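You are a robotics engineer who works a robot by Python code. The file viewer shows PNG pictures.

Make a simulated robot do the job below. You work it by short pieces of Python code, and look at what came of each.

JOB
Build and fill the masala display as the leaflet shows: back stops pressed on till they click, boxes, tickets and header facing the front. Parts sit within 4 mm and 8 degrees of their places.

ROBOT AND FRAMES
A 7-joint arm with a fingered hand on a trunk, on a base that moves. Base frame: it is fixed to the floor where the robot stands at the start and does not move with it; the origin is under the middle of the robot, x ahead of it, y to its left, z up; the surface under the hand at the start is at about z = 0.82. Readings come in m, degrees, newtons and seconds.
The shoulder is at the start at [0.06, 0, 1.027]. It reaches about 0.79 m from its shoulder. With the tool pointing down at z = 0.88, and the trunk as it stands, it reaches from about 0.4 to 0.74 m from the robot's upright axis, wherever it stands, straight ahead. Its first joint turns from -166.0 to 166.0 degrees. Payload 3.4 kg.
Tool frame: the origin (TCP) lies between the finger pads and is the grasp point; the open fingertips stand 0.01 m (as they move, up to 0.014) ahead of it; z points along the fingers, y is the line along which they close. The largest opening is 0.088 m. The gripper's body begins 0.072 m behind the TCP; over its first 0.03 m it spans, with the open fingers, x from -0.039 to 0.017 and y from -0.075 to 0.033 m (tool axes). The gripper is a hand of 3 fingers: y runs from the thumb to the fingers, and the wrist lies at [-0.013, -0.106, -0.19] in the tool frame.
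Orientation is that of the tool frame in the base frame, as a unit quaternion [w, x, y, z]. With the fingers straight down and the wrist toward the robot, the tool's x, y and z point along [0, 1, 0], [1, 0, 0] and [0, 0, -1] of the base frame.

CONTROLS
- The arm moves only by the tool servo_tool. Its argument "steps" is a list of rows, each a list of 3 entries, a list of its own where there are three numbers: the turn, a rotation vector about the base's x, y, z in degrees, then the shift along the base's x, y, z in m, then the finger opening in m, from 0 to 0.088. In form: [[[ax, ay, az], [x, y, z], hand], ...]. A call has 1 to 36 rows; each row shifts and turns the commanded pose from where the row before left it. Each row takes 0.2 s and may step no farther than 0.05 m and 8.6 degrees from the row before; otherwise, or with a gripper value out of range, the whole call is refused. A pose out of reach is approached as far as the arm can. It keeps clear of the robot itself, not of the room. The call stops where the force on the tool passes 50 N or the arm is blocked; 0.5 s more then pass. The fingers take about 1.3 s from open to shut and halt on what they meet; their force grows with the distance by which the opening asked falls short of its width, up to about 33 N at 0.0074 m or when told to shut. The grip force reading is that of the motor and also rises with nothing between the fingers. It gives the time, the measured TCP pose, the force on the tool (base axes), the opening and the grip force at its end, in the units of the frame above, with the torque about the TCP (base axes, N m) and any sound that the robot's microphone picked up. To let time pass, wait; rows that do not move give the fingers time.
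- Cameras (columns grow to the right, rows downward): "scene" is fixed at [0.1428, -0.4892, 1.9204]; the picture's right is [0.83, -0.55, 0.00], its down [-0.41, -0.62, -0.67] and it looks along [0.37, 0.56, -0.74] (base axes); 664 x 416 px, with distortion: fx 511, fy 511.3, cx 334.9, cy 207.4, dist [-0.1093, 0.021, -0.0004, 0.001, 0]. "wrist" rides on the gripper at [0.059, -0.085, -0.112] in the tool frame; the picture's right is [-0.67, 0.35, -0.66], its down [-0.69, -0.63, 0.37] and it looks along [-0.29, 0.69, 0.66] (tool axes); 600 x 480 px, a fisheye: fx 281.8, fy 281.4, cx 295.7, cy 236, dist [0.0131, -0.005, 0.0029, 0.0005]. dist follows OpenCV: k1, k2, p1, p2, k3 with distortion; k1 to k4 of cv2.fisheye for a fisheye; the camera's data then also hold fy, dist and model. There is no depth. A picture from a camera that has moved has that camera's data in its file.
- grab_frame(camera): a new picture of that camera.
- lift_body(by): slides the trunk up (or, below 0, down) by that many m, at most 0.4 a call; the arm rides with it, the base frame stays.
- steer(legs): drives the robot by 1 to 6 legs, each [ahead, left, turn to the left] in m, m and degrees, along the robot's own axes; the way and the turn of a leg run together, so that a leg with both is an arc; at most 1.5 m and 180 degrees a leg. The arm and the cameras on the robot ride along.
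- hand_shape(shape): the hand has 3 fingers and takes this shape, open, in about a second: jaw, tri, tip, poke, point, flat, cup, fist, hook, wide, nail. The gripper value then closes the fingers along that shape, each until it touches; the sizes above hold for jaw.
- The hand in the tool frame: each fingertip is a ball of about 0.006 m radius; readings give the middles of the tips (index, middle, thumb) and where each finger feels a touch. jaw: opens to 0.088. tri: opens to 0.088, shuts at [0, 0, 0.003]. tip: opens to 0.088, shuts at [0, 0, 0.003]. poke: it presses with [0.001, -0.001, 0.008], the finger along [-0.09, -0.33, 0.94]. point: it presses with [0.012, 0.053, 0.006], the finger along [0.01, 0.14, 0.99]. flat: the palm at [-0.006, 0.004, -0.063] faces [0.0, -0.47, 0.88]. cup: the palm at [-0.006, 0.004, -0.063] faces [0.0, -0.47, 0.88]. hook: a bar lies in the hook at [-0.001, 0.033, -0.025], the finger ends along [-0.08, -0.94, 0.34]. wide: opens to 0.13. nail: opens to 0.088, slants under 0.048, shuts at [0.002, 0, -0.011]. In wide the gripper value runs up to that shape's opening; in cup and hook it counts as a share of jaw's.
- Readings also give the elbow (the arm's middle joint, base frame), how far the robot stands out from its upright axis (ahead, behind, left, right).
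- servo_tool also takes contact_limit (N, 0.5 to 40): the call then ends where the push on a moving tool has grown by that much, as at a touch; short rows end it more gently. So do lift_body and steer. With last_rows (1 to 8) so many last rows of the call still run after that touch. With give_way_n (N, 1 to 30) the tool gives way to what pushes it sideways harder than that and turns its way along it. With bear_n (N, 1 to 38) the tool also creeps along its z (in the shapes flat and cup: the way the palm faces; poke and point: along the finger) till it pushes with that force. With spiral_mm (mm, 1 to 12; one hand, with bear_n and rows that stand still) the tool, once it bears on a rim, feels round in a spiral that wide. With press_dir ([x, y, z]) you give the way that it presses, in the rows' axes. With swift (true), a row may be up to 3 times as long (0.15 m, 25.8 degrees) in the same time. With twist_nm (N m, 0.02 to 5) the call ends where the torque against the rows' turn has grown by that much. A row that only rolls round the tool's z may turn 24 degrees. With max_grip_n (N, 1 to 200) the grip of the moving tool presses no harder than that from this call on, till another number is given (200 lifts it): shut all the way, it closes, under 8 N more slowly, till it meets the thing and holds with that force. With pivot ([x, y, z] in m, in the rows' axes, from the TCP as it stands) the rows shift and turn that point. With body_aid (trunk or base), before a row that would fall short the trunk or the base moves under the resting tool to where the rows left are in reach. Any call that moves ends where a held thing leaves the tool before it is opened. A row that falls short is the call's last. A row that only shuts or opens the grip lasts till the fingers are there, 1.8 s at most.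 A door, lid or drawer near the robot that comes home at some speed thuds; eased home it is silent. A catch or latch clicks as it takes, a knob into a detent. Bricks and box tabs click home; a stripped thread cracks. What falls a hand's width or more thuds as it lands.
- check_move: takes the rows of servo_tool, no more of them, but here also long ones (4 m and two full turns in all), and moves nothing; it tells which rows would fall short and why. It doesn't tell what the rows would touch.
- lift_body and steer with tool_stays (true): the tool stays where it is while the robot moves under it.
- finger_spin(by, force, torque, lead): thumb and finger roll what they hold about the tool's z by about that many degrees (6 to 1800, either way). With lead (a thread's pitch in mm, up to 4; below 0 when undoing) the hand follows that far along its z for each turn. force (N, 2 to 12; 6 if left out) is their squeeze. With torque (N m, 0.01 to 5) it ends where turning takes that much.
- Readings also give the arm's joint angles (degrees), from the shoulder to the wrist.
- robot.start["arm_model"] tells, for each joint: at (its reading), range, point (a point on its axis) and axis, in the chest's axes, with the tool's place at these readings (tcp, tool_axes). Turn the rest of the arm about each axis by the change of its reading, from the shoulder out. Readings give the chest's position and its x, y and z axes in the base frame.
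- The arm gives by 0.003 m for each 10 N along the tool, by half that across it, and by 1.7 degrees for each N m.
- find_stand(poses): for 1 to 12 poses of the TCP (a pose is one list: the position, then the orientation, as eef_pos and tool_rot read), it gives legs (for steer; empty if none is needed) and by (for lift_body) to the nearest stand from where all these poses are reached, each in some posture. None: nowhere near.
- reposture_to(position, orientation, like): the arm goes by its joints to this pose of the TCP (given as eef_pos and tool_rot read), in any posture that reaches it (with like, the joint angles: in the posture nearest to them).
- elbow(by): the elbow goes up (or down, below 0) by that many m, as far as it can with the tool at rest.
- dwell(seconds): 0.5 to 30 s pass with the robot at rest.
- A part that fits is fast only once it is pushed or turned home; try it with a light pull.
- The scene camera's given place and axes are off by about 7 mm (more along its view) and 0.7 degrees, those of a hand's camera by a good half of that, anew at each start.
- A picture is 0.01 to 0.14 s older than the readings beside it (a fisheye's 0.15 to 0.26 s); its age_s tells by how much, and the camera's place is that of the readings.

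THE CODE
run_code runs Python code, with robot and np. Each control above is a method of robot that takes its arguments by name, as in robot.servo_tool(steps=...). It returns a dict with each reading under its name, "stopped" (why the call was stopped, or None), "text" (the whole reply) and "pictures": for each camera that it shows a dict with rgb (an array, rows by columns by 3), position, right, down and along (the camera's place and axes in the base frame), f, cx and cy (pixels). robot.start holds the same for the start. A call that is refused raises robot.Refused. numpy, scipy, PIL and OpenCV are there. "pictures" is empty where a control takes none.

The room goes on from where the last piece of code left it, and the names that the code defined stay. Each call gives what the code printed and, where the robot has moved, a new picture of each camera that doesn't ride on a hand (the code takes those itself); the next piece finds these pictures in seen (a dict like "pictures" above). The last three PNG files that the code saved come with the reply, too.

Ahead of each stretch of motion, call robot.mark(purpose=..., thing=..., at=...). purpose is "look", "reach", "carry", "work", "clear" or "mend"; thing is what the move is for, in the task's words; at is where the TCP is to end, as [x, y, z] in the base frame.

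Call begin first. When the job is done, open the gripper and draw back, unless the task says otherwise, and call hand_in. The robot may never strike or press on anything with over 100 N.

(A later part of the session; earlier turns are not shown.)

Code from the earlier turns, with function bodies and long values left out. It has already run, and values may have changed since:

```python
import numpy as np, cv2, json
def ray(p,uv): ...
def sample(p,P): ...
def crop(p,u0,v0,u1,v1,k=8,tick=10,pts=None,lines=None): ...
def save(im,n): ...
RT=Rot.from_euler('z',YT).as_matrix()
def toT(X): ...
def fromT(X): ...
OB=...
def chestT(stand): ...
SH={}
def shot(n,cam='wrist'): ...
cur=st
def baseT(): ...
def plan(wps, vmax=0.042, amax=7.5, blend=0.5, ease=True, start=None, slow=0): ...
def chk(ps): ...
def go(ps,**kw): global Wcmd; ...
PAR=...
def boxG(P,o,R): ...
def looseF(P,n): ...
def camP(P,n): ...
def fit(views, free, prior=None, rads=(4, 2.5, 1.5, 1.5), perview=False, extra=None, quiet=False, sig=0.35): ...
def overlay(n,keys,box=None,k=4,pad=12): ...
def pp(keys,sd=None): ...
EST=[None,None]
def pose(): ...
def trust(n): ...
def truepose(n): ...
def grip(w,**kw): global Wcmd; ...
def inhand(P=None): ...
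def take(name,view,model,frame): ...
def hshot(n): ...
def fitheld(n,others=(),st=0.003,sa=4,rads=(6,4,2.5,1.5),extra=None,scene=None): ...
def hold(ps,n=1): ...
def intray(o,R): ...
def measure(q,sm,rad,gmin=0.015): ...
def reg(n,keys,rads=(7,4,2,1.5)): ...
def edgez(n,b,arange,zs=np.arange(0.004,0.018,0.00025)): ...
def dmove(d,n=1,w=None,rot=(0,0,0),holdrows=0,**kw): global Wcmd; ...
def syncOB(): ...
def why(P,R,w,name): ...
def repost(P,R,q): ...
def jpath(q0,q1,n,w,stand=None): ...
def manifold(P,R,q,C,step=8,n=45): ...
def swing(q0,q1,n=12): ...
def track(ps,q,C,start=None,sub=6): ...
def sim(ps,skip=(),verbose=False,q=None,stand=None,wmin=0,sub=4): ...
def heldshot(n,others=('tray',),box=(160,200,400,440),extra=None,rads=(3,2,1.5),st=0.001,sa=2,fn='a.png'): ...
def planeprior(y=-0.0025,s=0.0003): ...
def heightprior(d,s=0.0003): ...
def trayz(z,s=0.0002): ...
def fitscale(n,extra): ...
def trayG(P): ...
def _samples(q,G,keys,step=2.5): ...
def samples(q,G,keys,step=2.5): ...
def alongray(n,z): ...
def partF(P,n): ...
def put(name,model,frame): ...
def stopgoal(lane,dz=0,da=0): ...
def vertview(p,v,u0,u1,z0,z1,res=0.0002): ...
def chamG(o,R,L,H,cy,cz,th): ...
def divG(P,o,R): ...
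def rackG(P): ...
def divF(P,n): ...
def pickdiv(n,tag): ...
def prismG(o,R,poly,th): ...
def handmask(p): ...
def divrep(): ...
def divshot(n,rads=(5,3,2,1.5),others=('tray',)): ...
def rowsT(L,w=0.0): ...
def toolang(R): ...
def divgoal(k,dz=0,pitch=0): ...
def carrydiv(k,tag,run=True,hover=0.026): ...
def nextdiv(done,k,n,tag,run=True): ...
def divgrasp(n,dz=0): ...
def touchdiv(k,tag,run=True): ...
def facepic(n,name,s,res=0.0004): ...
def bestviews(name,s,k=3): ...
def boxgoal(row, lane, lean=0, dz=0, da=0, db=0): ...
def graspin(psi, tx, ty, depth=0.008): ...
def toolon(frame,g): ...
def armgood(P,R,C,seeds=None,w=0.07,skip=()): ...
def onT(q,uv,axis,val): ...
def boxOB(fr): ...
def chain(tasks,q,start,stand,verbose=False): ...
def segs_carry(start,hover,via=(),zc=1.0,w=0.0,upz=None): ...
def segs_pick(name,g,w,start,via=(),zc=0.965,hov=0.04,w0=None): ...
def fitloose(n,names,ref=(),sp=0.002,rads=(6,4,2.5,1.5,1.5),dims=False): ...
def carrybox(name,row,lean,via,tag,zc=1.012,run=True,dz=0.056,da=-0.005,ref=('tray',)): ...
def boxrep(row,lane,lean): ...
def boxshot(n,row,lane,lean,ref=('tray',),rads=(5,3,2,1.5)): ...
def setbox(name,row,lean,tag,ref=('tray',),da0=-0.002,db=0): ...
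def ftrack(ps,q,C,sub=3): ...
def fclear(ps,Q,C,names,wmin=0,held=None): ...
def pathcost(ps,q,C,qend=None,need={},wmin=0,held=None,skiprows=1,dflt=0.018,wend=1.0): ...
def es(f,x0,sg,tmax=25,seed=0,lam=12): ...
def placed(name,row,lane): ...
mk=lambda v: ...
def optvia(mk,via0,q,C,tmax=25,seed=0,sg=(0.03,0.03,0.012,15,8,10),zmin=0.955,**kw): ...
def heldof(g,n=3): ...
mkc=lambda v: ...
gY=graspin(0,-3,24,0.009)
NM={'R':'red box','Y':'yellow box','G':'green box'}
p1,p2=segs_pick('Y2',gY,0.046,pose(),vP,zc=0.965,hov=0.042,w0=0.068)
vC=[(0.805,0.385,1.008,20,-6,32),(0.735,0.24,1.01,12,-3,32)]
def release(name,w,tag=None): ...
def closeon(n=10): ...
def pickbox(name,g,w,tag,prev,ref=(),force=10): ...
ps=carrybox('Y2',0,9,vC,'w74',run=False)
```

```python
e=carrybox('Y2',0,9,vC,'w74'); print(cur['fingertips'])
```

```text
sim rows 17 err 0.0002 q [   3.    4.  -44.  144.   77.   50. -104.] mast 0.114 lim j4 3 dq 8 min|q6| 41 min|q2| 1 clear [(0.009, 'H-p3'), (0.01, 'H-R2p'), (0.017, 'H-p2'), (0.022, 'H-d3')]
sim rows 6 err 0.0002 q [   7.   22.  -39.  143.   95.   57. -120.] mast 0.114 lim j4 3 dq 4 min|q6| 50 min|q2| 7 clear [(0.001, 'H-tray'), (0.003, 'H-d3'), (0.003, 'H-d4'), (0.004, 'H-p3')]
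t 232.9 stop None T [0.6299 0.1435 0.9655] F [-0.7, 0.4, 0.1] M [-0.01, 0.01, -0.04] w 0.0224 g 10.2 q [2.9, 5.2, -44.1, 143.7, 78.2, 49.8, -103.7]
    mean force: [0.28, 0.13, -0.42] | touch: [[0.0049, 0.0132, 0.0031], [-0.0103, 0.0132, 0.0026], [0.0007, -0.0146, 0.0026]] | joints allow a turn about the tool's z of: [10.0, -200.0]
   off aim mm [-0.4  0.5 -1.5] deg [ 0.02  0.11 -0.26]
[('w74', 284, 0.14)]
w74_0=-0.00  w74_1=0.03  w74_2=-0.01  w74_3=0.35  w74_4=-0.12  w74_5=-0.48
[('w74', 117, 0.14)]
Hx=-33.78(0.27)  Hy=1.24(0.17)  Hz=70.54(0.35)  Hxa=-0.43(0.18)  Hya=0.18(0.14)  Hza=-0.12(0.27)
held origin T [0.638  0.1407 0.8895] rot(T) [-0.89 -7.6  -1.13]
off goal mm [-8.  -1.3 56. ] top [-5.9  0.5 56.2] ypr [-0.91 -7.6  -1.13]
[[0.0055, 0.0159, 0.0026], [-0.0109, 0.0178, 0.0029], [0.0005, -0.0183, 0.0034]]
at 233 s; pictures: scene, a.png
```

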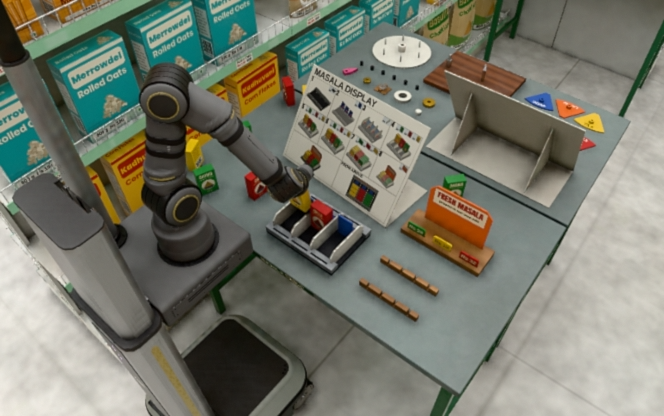

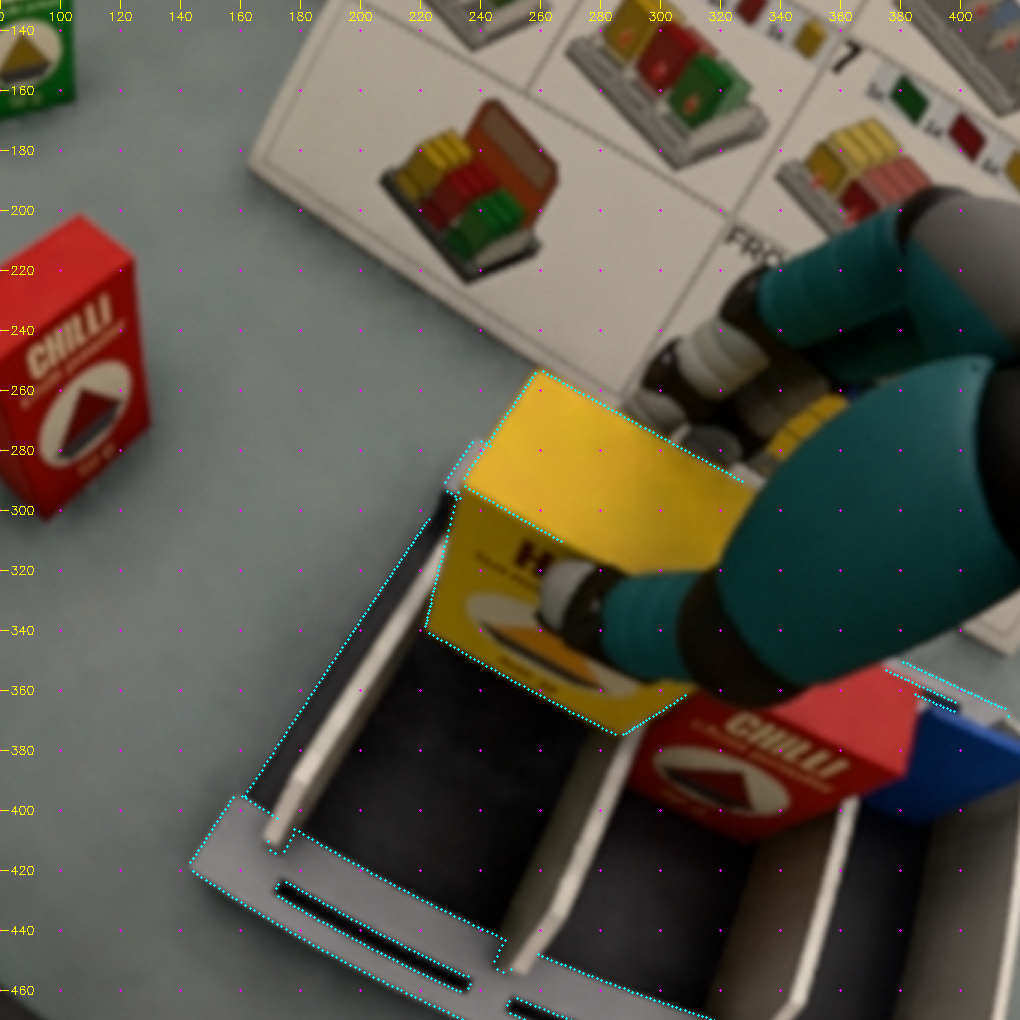

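```python
e=setbox('Y2',0,9,'w75',db=0.0006)
```

```text
sim rows 11 err 0.0001 q [   8.   23.  -39.  142.   95.   60. -121.] mast 0.114 lim j4 3 dq 3 min|q6| 50 min|q2| 7 clear [(0.003, 'H-d4'), (0.004, 'H-d3'), (0.004, 'H-p3'), (0.004, 'H-tray')]
t 236.3 stop stopped in row 15: the force on the tool changed by as much as was asked; the commanded pose now lies on the row's line, as far along as the tool got T [0.6347 0.1448 0.9117] F [-0.4, 0.1, 1.4] M [0.0, 0.01, 0.04] w 0.022 g 9.5 q [6.3, 24.7, -40.4, 141.5, 95.5, 60.8, -120.6]
    touch: [[0.0046, 0.0128, 0.0031], [-0.0108, 0.0135, 0.0024], [0.0, -0.0151, 0.0023]] | joints allow a turn about the tool's z of: [10.0, -190.0] | stopped in row 15: the force on the tool changed by as much as was asked; the commanded pose now lies on the row's line, as far along as the tool got
   off aim mm [-0.9  0.8  2.7] deg [-0.21  0.06  0.17]
[('w75', 259, 0.14)]
w75_0=-0.04  w75_1=0.12  w75_2=0.02  w75_3=-0.32  w75_4=0.82  w75_5=-0.01
[('w75', 116, 0.14)]
Hx=-34.18(0.29)  Hy=2.29(0.17)  Hz=70.26(0.34)  Hxa=-0.58(0.21)  Hya=-0.58(0.14)  Hza=0.28(0.27)
held origin T [0.6468 0.143  0.8347] rot(T) [ 0.52 -9.71 -0.24]
off goal mm [0.8 1.  1.2] top [-0.2  1.2  1. ] ypr [ 0.51 -9.71 -0.24]
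at 236 s; pictures: scene, a.png
```

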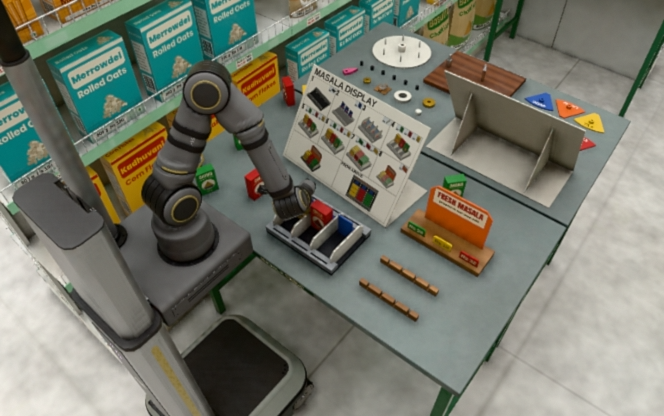

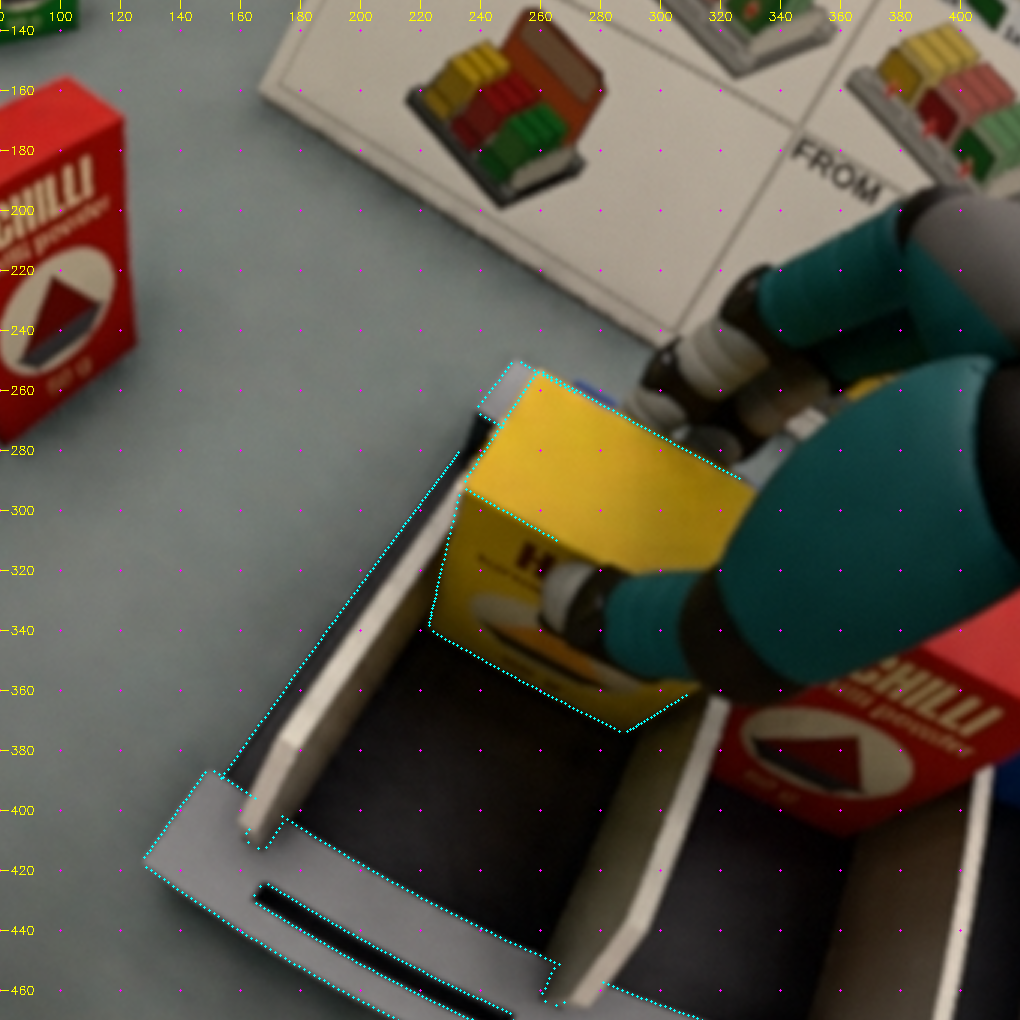

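```python
placed('Y2',0,1)
gG=graspin(0,0,12,0.008); C=chestT(baseT()); P0,R0=pose(); q0=np.array(cur['joint angles'])
Wcmd=0.033
ease=[(P0+fromT([0.002,0,0.003]),R0,0.033),(P0+fromT([0.006,0,0.005]),R0,0.033),(P0+fromT([0.010,0,0.008]),R0,0.033),(P0+fromT([0.011,0,0.018]),R0,0.033)]
mk=lambda v: ease+segs_pick('G2',gG,0.046,ease[-1][:2],v,zc=0.965,hov=0.042,w0=0.036)[0]
vP,fx=optvia(mk,[(0.72,0.30,0.965,30,0,20)],q0,C,need={'Y2p':None,'R2p':0.01,'p1':0.01,'p2':0.01,'p3':0.0,'leaf':0.024},tmax=12)
p1=mk(vP); p2=segs_pick('G2',gG,0.046,ease[-1][:2],vP,zc=0.965,hov=0.042)[1]; q=sim(p1,skip=('Y2p',)); qg=sim(p2,q=q)
hv=toolon(boxgoal(0,-1,7,dz=0.056,da=-0.005),gG); pl=toolon(boxgoal(0,-1,7),gG); dn=plan([(pl[0],pl[1],0.028)],vmax=0.015,start=hv)
mkc=lambda v: segs_carry(p2[-1][:2],hv,v,1.015,w=0.028)+dn
need={'G2':None,'R2p':0.003,'Y2p':0.012,'p1':0.0,'p2':0.0,'p3':0.0,'d1':0,'d2':0,'tray':None,'table':None,'railF':0,'railB':0,'leaf':0.025}
vC,fx=optvia(mkc,[(0.72,0.25,1.015,30,0,20)],qg,C,need=need,held=heldof(gG),zmin=1.0,tmax=15)
q=sim(mkc(vC),q=qg,skip=('G2',))
Wcmd=0.0
```

```text
es 108 152 -> 148 s 0.4
[(0.756, 0.292, 0.962, 38.113, 0.223, 16.751)]
sim rows 18 err 0.0002 q [-33.  38. -18.  94.  65.  50. -86.] mast 0.114 lim j4 5 dq 7 min|q6| 50 min|q2| 12 clear [(0.005, 'p3'), (0.024, 'R2p'), (0.029, 'G2'), (0.033, 'p2')]
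sim rows 6 err 0.0 q [-31.  43. -15.  93.  69.  47. -92.] mast 0.114 lim j4 53 dq 1 min|q6| 47 min|q2| 39 clear [(0.007, 'G2'), (0.068, 'table'), (0.095, 'leaf')]
es 84 197 -> 192 s 0.51
[(0.737, 0.246, 1.003, 36.065, -3.754, 22.202)]
sim rows 27 err 0.0002 q [  17.   33.  -44.  126.   91.   62. -123.] mast 0.114 lim j4 20 dq 5 min|q6| 47 min|q2| 9 clear [(0.005, 'p1'), (0.024, 'R2p'), (0.03, 'p2'), (0.084, 'Y2p')]
at 236 s; pictures: none, as the robot has not moved
```

```python
release('Y2',0.033); print(cur['fingertips'])
robot.mark(purpose='reach',thing='green box',at=list(p2[-1][0]))
go(hold(p1))
shot('w76'); shot('s76','scene'); fitloose('w76',['G2'])
save(overlay('w76',['G2','Y1','G1'],(40,60,460,480),3),'a.png')
save(overlay('s76',['Y2p','R2p','tray'],(255,180,380,280),9),'b.png')
```

```text
t 237.9 stop None T [0.6345 0.145  0.9115] F [-1.3, -0.8, 0.8] M [0.02, -0.02, 0.04] w 0.0328 g 0.1 q [6.3, 24.7, -40.4, 141.6, 95.5, 60.8, -120.6]
    mean force: [0.16, -0.25, 0.56] | touch: [-, [-0.0128, 0.0254, 0.0085], -] | joints allow a turn about the tool's z of: [10.0, -190.0]
[[0.0047, 0.0222, 0.0036], [-0.0104, 0.0222, 0.0022], [0.0002, -0.0248, 0.0026]]
t 242.7 stop None T [0.7584 0.495  0.941 ] F [-0.8, -0.3, 1.1] M [-0.04, -0.03, 0.0] w 0.0457 g 0.1 q [-31.1, 38.3, -16.4, 93.0, 63.9, 49.7, -85.8]
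    joints allow a turn about the tool's z of: [160.0, -70.0]
   off aim mm [ 0.3  0.4 -1.1] deg [-0.17  0.14 -0.  ]
[('w76', 106, 0.16)]
G2u=760.16(0.52)  G2v=493.56(0.52)  G2a=65.92(0.32)
w76_0=-0.09  w76_1=-0.01  w76_2=-0.00  w76_3=-0.05  w76_4=-0.02  w76_5=0.30
at 243 s; pictures: scene, a.png, b.png
```

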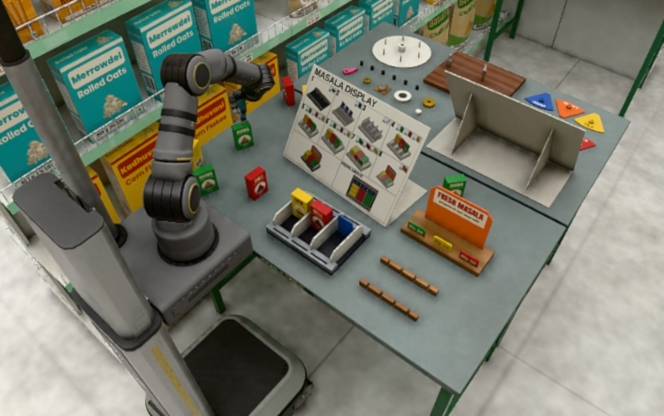

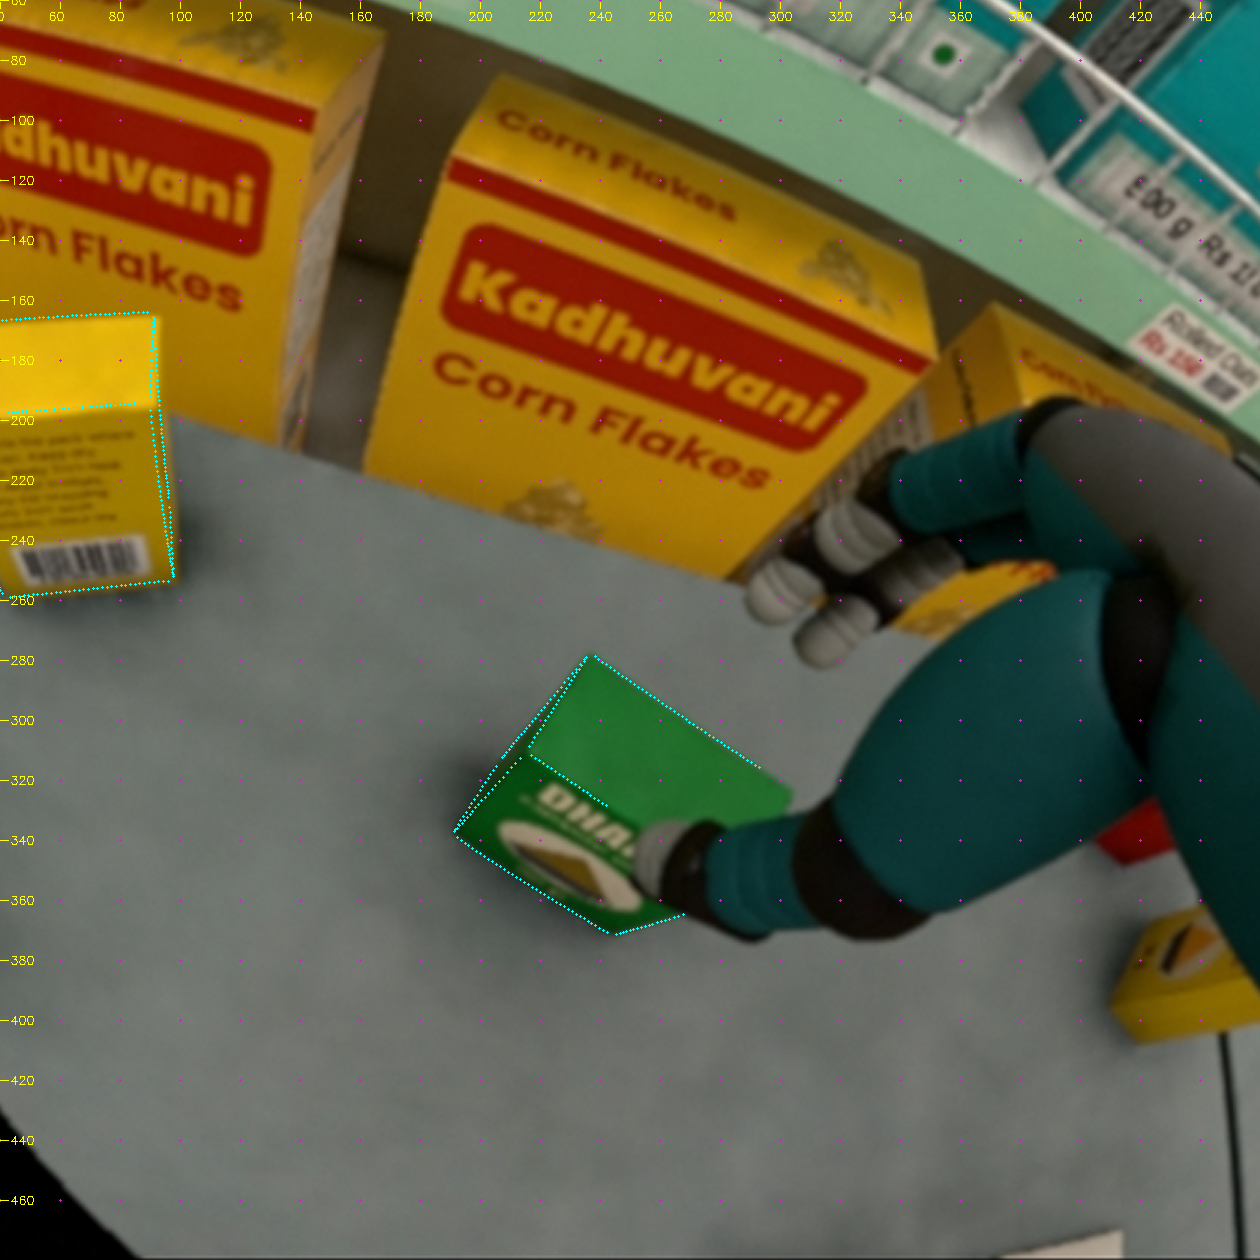

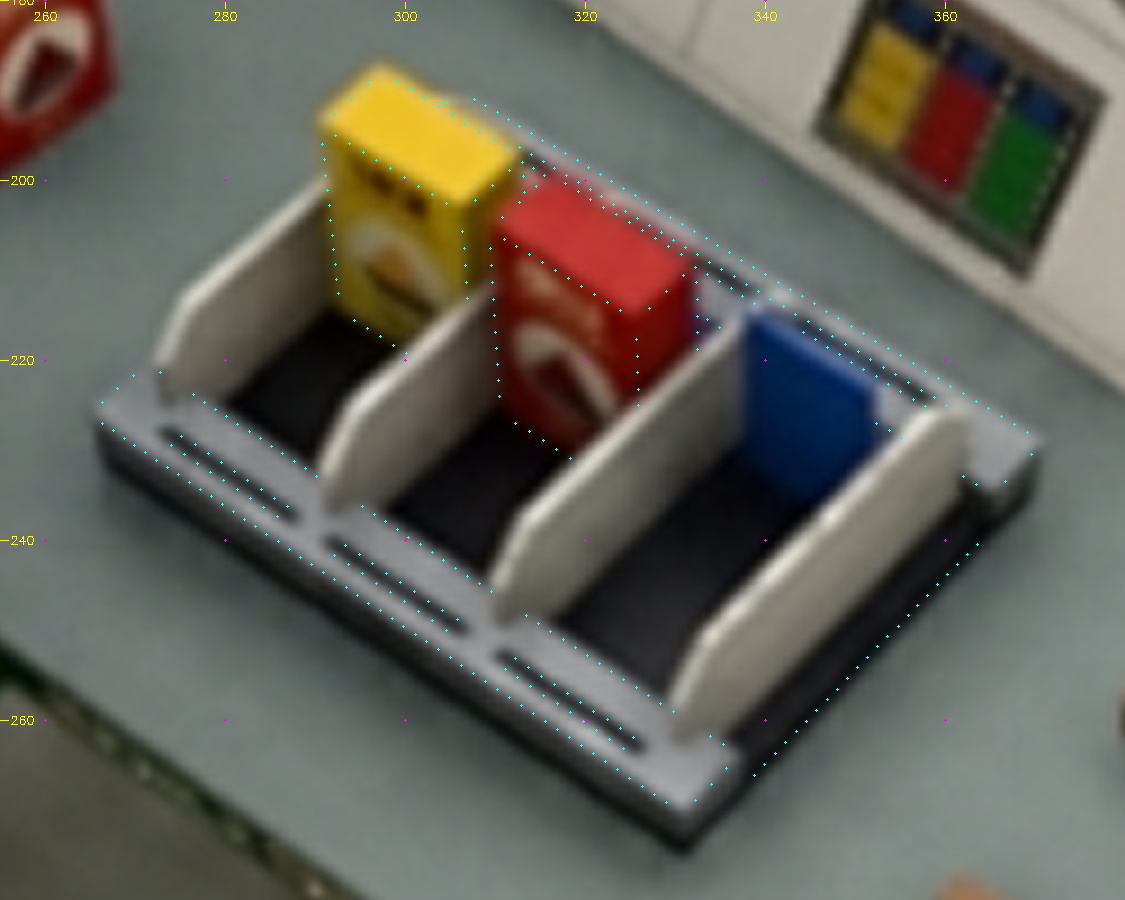

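```python
fitloose('w76',['G2','Y1'])
print(pickbox('G2',gG,0.046,'w77','w76',ref=['Y1']))
ps=carrybox('G2',0,8,vC,'w78',zc=1.015,run=False)
```

```text
[('w76', 244, 0.17)]
G2u=760.09(0.50)  G2v=493.50(0.49)  G2a=65.85(0.30)  Y1u=601.83(0.55)  Y1v=546.53(0.61)  Y1a=-65.57(0.33)
w76_0=-0.19  w76_1=-0.03  w76_2=0.00  w76_3=-0.13  w76_4=-0.00  w76_5=0.30
sim rows 6 err 0.0 q [-30.  43. -14.  93.  68.  46. -92.] mast 0.114 lim j4 54 dq 1 min|q6| 46 min|q2| 39 clear [(0.007, 'G2'), (0.068, 'table'), (0.094, 'leaf')]
t 244.9 stop None T [0.7564 0.4931 0.8997] F [0.4, -0.3, -0.1] M [0.01, -0.02, 0.0] w 0.0457 g 0.1 q [-30.1, 43.2, -14.9, 93.7, 69.6, 46.7, -93.1]
    joints allow a turn about the tool's z of: [160.0, -70.0]
   off aim mm [-2.6 -1.5 -0.4] deg [ 0.22 -0.13  0.03]
[('w77a', 256, 0.23)]
w77a_0=-0.18  w77a_1=-0.11  w77a_2=0.00  w77a_3=0.32  w77a_4=0.12  w77a_5=0.46
TCP off plan in box frame [-1.4  0.4  1.8]
t 246.5 stop None T [0.7564 0.493  0.8997] F [-0.2, -0.4, 0.4] M [-0.03, -0.01, 0.0] w 0.0235 g 10.1 q [-30.1, 43.2, -14.9, 93.7, 69.6, 46.7, -93.1]
    mean force: [0.02, -0.2, 0.28] | touch: [[0.0049, 0.0129, 0.0027], [-0.0102, 0.0135, 0.0028], [0.0005, -0.0142, 0.0013]] | joints allow a turn about the tool's z of: [160.0, -70.0]
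[[0.0053, 0.0182, 0.0033], [-0.0088, 0.0167, 0.0028], [-0.0003, -0.0182, 0.0014]]
[('w77b', 156, 0.25)]
w77b_0=-0.17  w77b_1=-0.20  w77b_2=-0.00  w77b_3=0.55  w77b_4=0.08  w77b_5=-0.19
[('w77b', 140, 0.15)]
Hx=-17.51(0.17)  Hy=0.38(0.15)  Hz=78.07(0.34)  Hxa=0.25(0.14)  Hya=-0.87(0.14)  Hza=0.37(0.25)
held origin T [0.7596 0.4929 0.8211] rot(T) [66.22 -0.87  0.24]
TCP in held frame [ 0.9  1.7 80. ]
True
sim rows 20 err 0.0002 q [  12.   20.  -51.  128.   79.   59. -113.] mast 0.114 lim j4 19 dq 8 min|q6| 47 min|q2| 9 clear [(0.009, 'H-p1'), (0.01, 'H-R2p'), (0.015, 'H-Y2p'), (0.017, 'H-p2')]
sim rows 6 err 0.0001 q [  17.   32.  -44.  127.   92.   61. -124.] mast 0.114 lim j4 19 dq 3 min|q6| 59 min|q2| 21 clear [(0.001, 'H-tray'), (0.002, 'H-d1'), (0.003, 'H-d2'), (0.004, 'H-p1')]
at 247 s; pictures: scene, a.png
```

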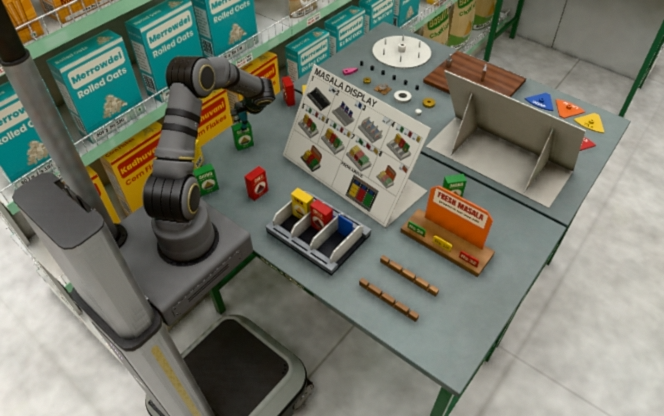

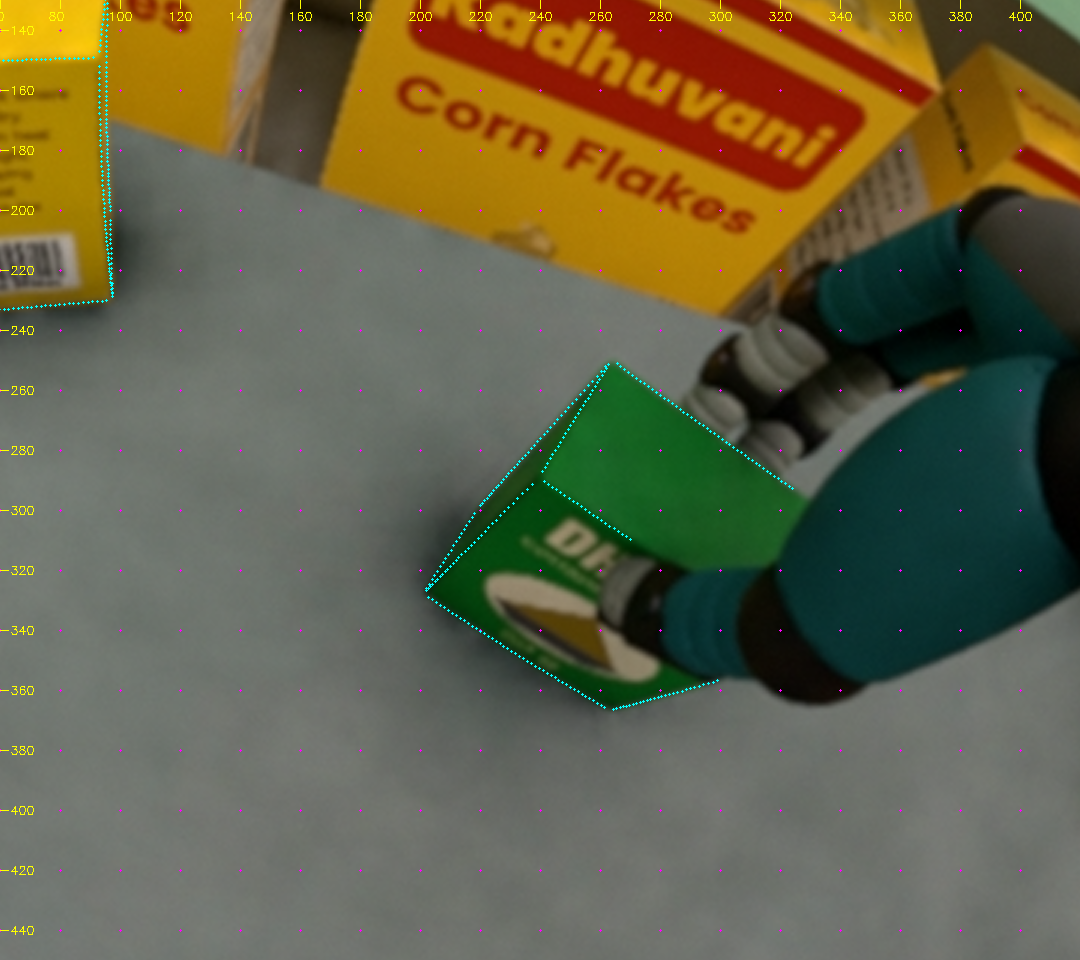

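```python
vC=[(0.737,0.246,1.012,36,-3,20)]
e=carrybox('G2',0,6,vC,'w78',zc=1.02); print(cur['fingertips'])
```

```text
sim rows 21 err 0.0002 q [  11.   20.  -51.  127.   77.   58. -110.] mast 0.114 lim j4 20 dq 8 min|q6| 47 min|q2| 8 clear [(0.009, 'H-p1'), (0.01, 'H-R2p'), (0.017, 'H-p2'), (0.021, 'H-Y2p')]
sim rows 6 err 0.0001 q [  16.   32.  -44.  126.   90.   59. -121.] mast 0.114 lim j4 20 dq 3 min|q6| 58 min|q2| 21 clear [(0.001, 'H-tray'), (0.002, 'H-d1'), (0.003, 'H-d2'), (0.004, 'H-p1')]
t 252.0 stop None T [0.6326 0.0131 0.9672] F [0.1, -0.7, -0.5] M [0.0, -0.02, 0.03] w 0.0209 g 10.3 q [11.6, 21.1, -50.3, 126.0, 78.1, 59.0, -110.8]
    mean force: [-0.01, 0.3, -0.62] | touch: [[0.0037, 0.0127, 0.0041], [-0.009, 0.013, 0.0033], [0.0011, -0.0143, 0.0032]] | joints allow a turn about the tool's z of: [40.0, -170.0]
   off aim mm [-1.   0.9 -1.2] deg [ 0.24 -0.45  0.67]
[('w78', 487, 0.16)]
w78_0=0.04  w78_1=0.04  w78_2=0.05  w78_3=0.80  w78_4=0.72  w78_5=-0.17
[('w78', 135, 0.14)]
Hx=-18.01(0.19)  Hy=-2.27(0.15)  Hz=78.41(0.32)  Hxa=-0.03(0.16)  Hya=0.86(0.14)  Hza=-2.50(0.25)
held origin T [0.6379 0.0112 0.8877] rot(T) [-2.32 -4.77  0.32]
off goal mm [-8.2  0.8 54.9] top [-6.4  0.6 55.1] ypr [-2.34 -4.77  0.32]
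[[0.0045, 0.0161, 0.0042], [-0.0088, 0.0167, 0.0028], [0.001, -0.0188, 0.0022]]
at 252 s; pictures: scene, a.png
```

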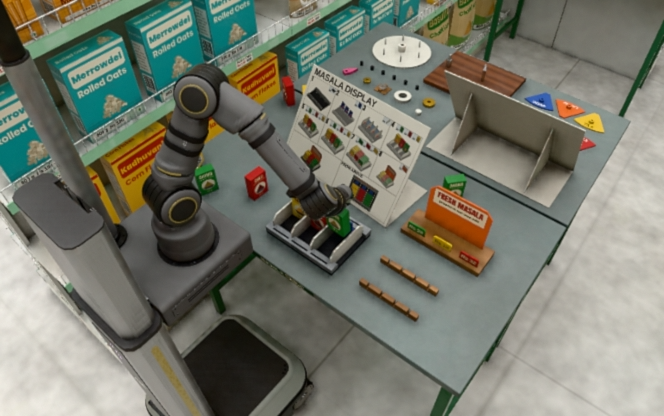

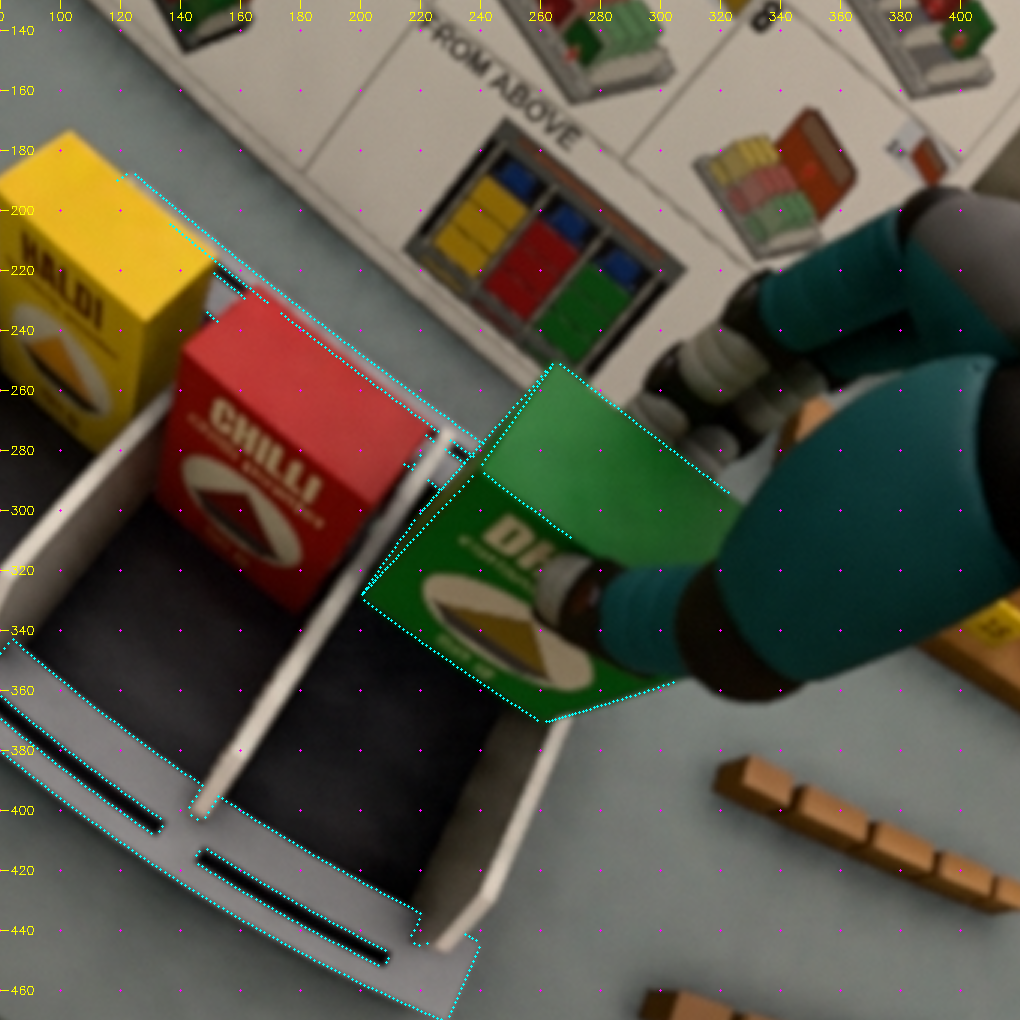

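```python
def fitplaced(views,names,ref=('tray',),sp=0.002):
    ks=[b+k for b in names for k in ('x','y','Za')]; pri={k:(PAR[k],np.radians(3) if k.endswith('a') else sp) for k in ks}
    for b in names: PAR[b+'z']=0.0108; PAR[b+'Ya']=0; PAR[b+'Xa']=0
    sd=fit({n:list(names)+list(ref) for n in views},ks,pri,rads=(5,3,2,1.5),perview=False); pp(ks,sd)
    for b in names: OB[b]=boxOB(partF(PAR,b))
fitplaced(['w78'],['R2p','Y2p'])
save(overlay('w78',['R2p','Y2p'],(40,150,260,360),4),'b.png')
e=setbox('G2',0,6,'w79',db=-0.0005)
```

```text
[('w78', 747, 0.18)]
R2px=17.02(0.08)  R2py=0.40(0.11)  R2pZa=-1.99(0.27)  Y2px=17.16(0.08)  Y2py=67.01(0.12)  Y2pZa=0.58(0.24)
sim rows 11 err 0.0001 q [  17.   32.  -44.  125.   89.   63. -123.] mast 0.114 lim j4 21 dq 3 min|q6| 59 min|q2| 22 clear [(0.002, 'H-d1'), (0.004, 'H-d2'), (0.004, 'H-p1'), (0.004, 'H-tray')]
t 255.5 stop stopped in row 15: the force on the tool changed by as much as was asked; the commanded pose now lies on the row's line, as far along as the tool got T [0.6388 0.011  0.9134] F [-0.8, 1.0, 1.0] M [0.01, 0.0, 0.0] w 0.0224 g 10.1 q [17.9, 32.8, -42.9, 124.6, 89.4, 61.8, -123.0]
    touch: [[0.0054, 0.0129, 0.003], [-0.009, 0.0131, 0.0028], [0.0007, -0.0147, 0.0015]] | joints allow a turn about the tool's z of: [60.0, -170.0] | stopped in row 15: the force on the tool changed by as much as was asked; the commanded pose now lies on the row's line, as far along as the tool got
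   off aim mm [ 0.  -0.7  2.5] deg [-0.2   0.38 -0.18]
[('w79', 435, 0.11)]
w79_0=0.05  w79_1=0.04  w79_2=0.14  w79_3=-0.01  w79_4=1.22  w79_5=-0.44
[('w79', 133, 0.23)]
Hx=-17.51(0.20)  Hy=-1.25(0.34)  Hz=77.95(0.45)  Hxa=0.27(0.14)  Hya=0.30(0.23)  Hza=-0.20(0.34)
held origin T [0.647  0.0104 0.8334] rot(T) [ 2.16 -6.27 -0.1 ]
off goal mm [ 0.9 -0.   0.6] top [ 0.5 -0.2  0.6] ypr [ 2.14 -6.27 -0.1 ]
at 256 s; pictures: scene, b.png, a.png
```

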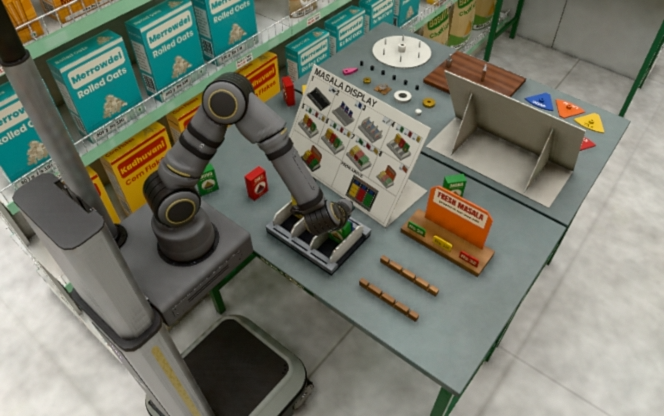

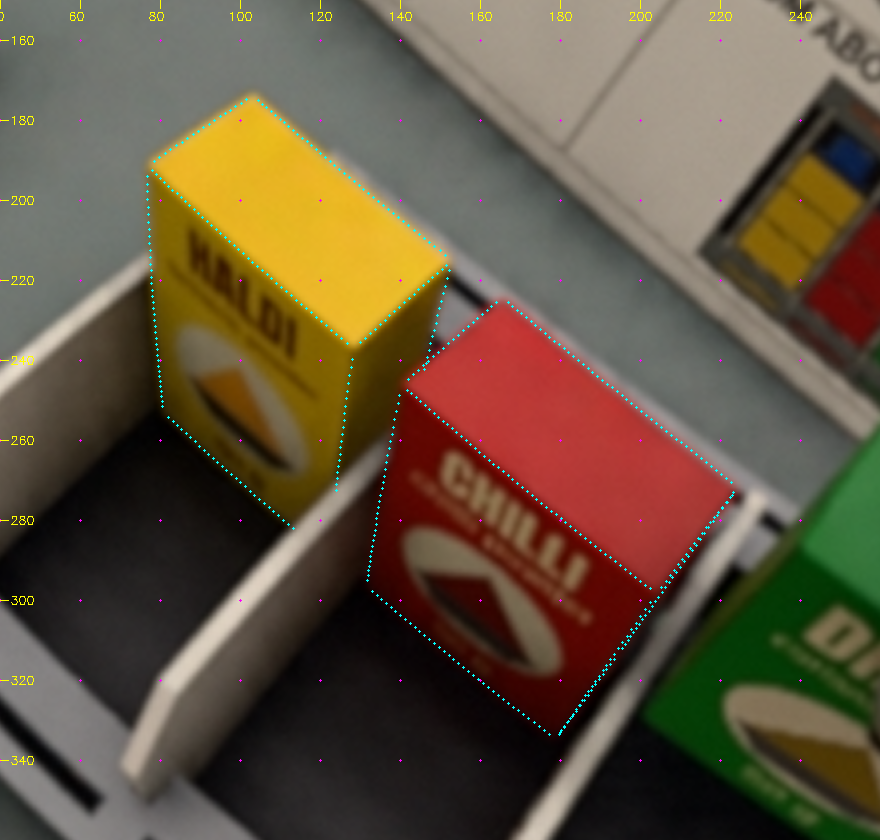

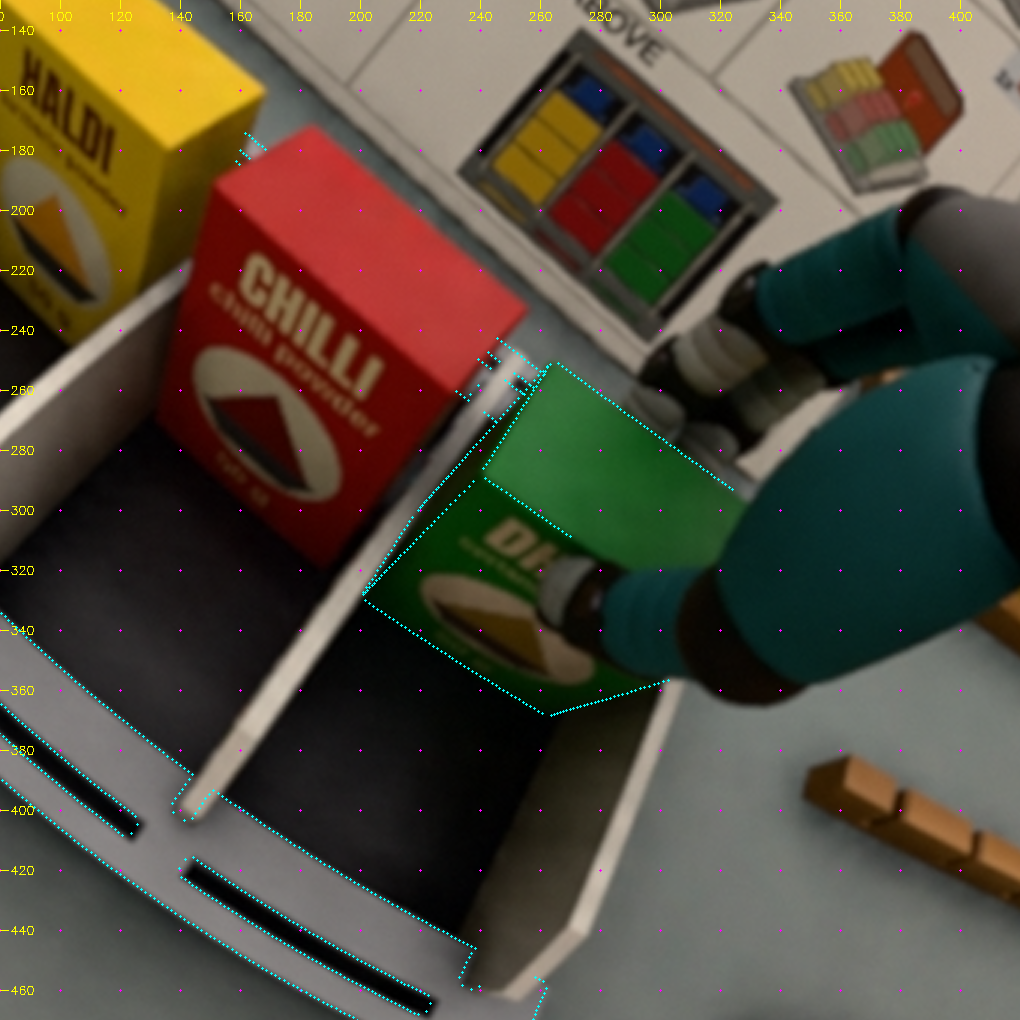

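```python
c,Rl,h=OB['leaf']; print(toT(c),np.round(RT.T@Rl,3),h)
i=int(np.argmin(h)); nrm=Rl[:,i]*(-np.sign(toT(Rl[:,i])[0])); c0=c+nrm*h[i]
def onleaf(q,uv):
    v=ray(q,np.array(uv,float)); return q['position']+v*((c0-q['position'])@nrm)/(v@nrm)
def rect(n,corners,k=5,m=15):
    q=camP(PAR,n); X=np.array([onleaf(q,u) for u in corners])  # BL, BR, TR, TL
    ex=np.array([0,0,0.])+X[1]-X[0]; ex/=np.linalg.norm(ex); ey=np.cross(nrm,ex); ey*=np.sign(ey[2])
    xy=np.stack([(X-X[0])@ex,(X-X[0])@ey],1); H=cv2.getPerspectiveTransform(np.float32([[-115,-85],[115,-85],[115,85],[-115,85]]),np.float32(xy*1000))
    b=np.arange(-115-m,115+m,1/k); a=np.arange(85+m,-85-m,-1/k); B,A=np.meshgrid(b,a); p=cv2.perspectiveTransform(np.stack([B,A],-1).astype(np.float32),H)/1000
    return sample(q,X[0]+p[...,:1]*ex+p[...,1:]*ey),a,b
save(crop(SH['w79'],222,130,350,255,9,10),'b.png')
im,a,b=rect('w79',[(232,187.5),(295.5,244),(339.5,197),(274,139.5)])
im=im.copy()
for x in range(-80,81,10):
    r=int((100-x)*5); cv2.line(im,(0,r),(25,r),(255,255,0),1); cv2.putText(im,str(x),(28,r+4),0,0.45,(255,255,0),1)
save(im,'a.png')
```

```text
[0.8555 0.1465 0.9545] [[-0.084  0.484 -0.871]
 [-0.996 -0.044  0.071]
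 [-0.004  0.874  0.486]] [0.2102 0.1519 0.003 ]
at 256 s; pictures: b.png, a.png
```

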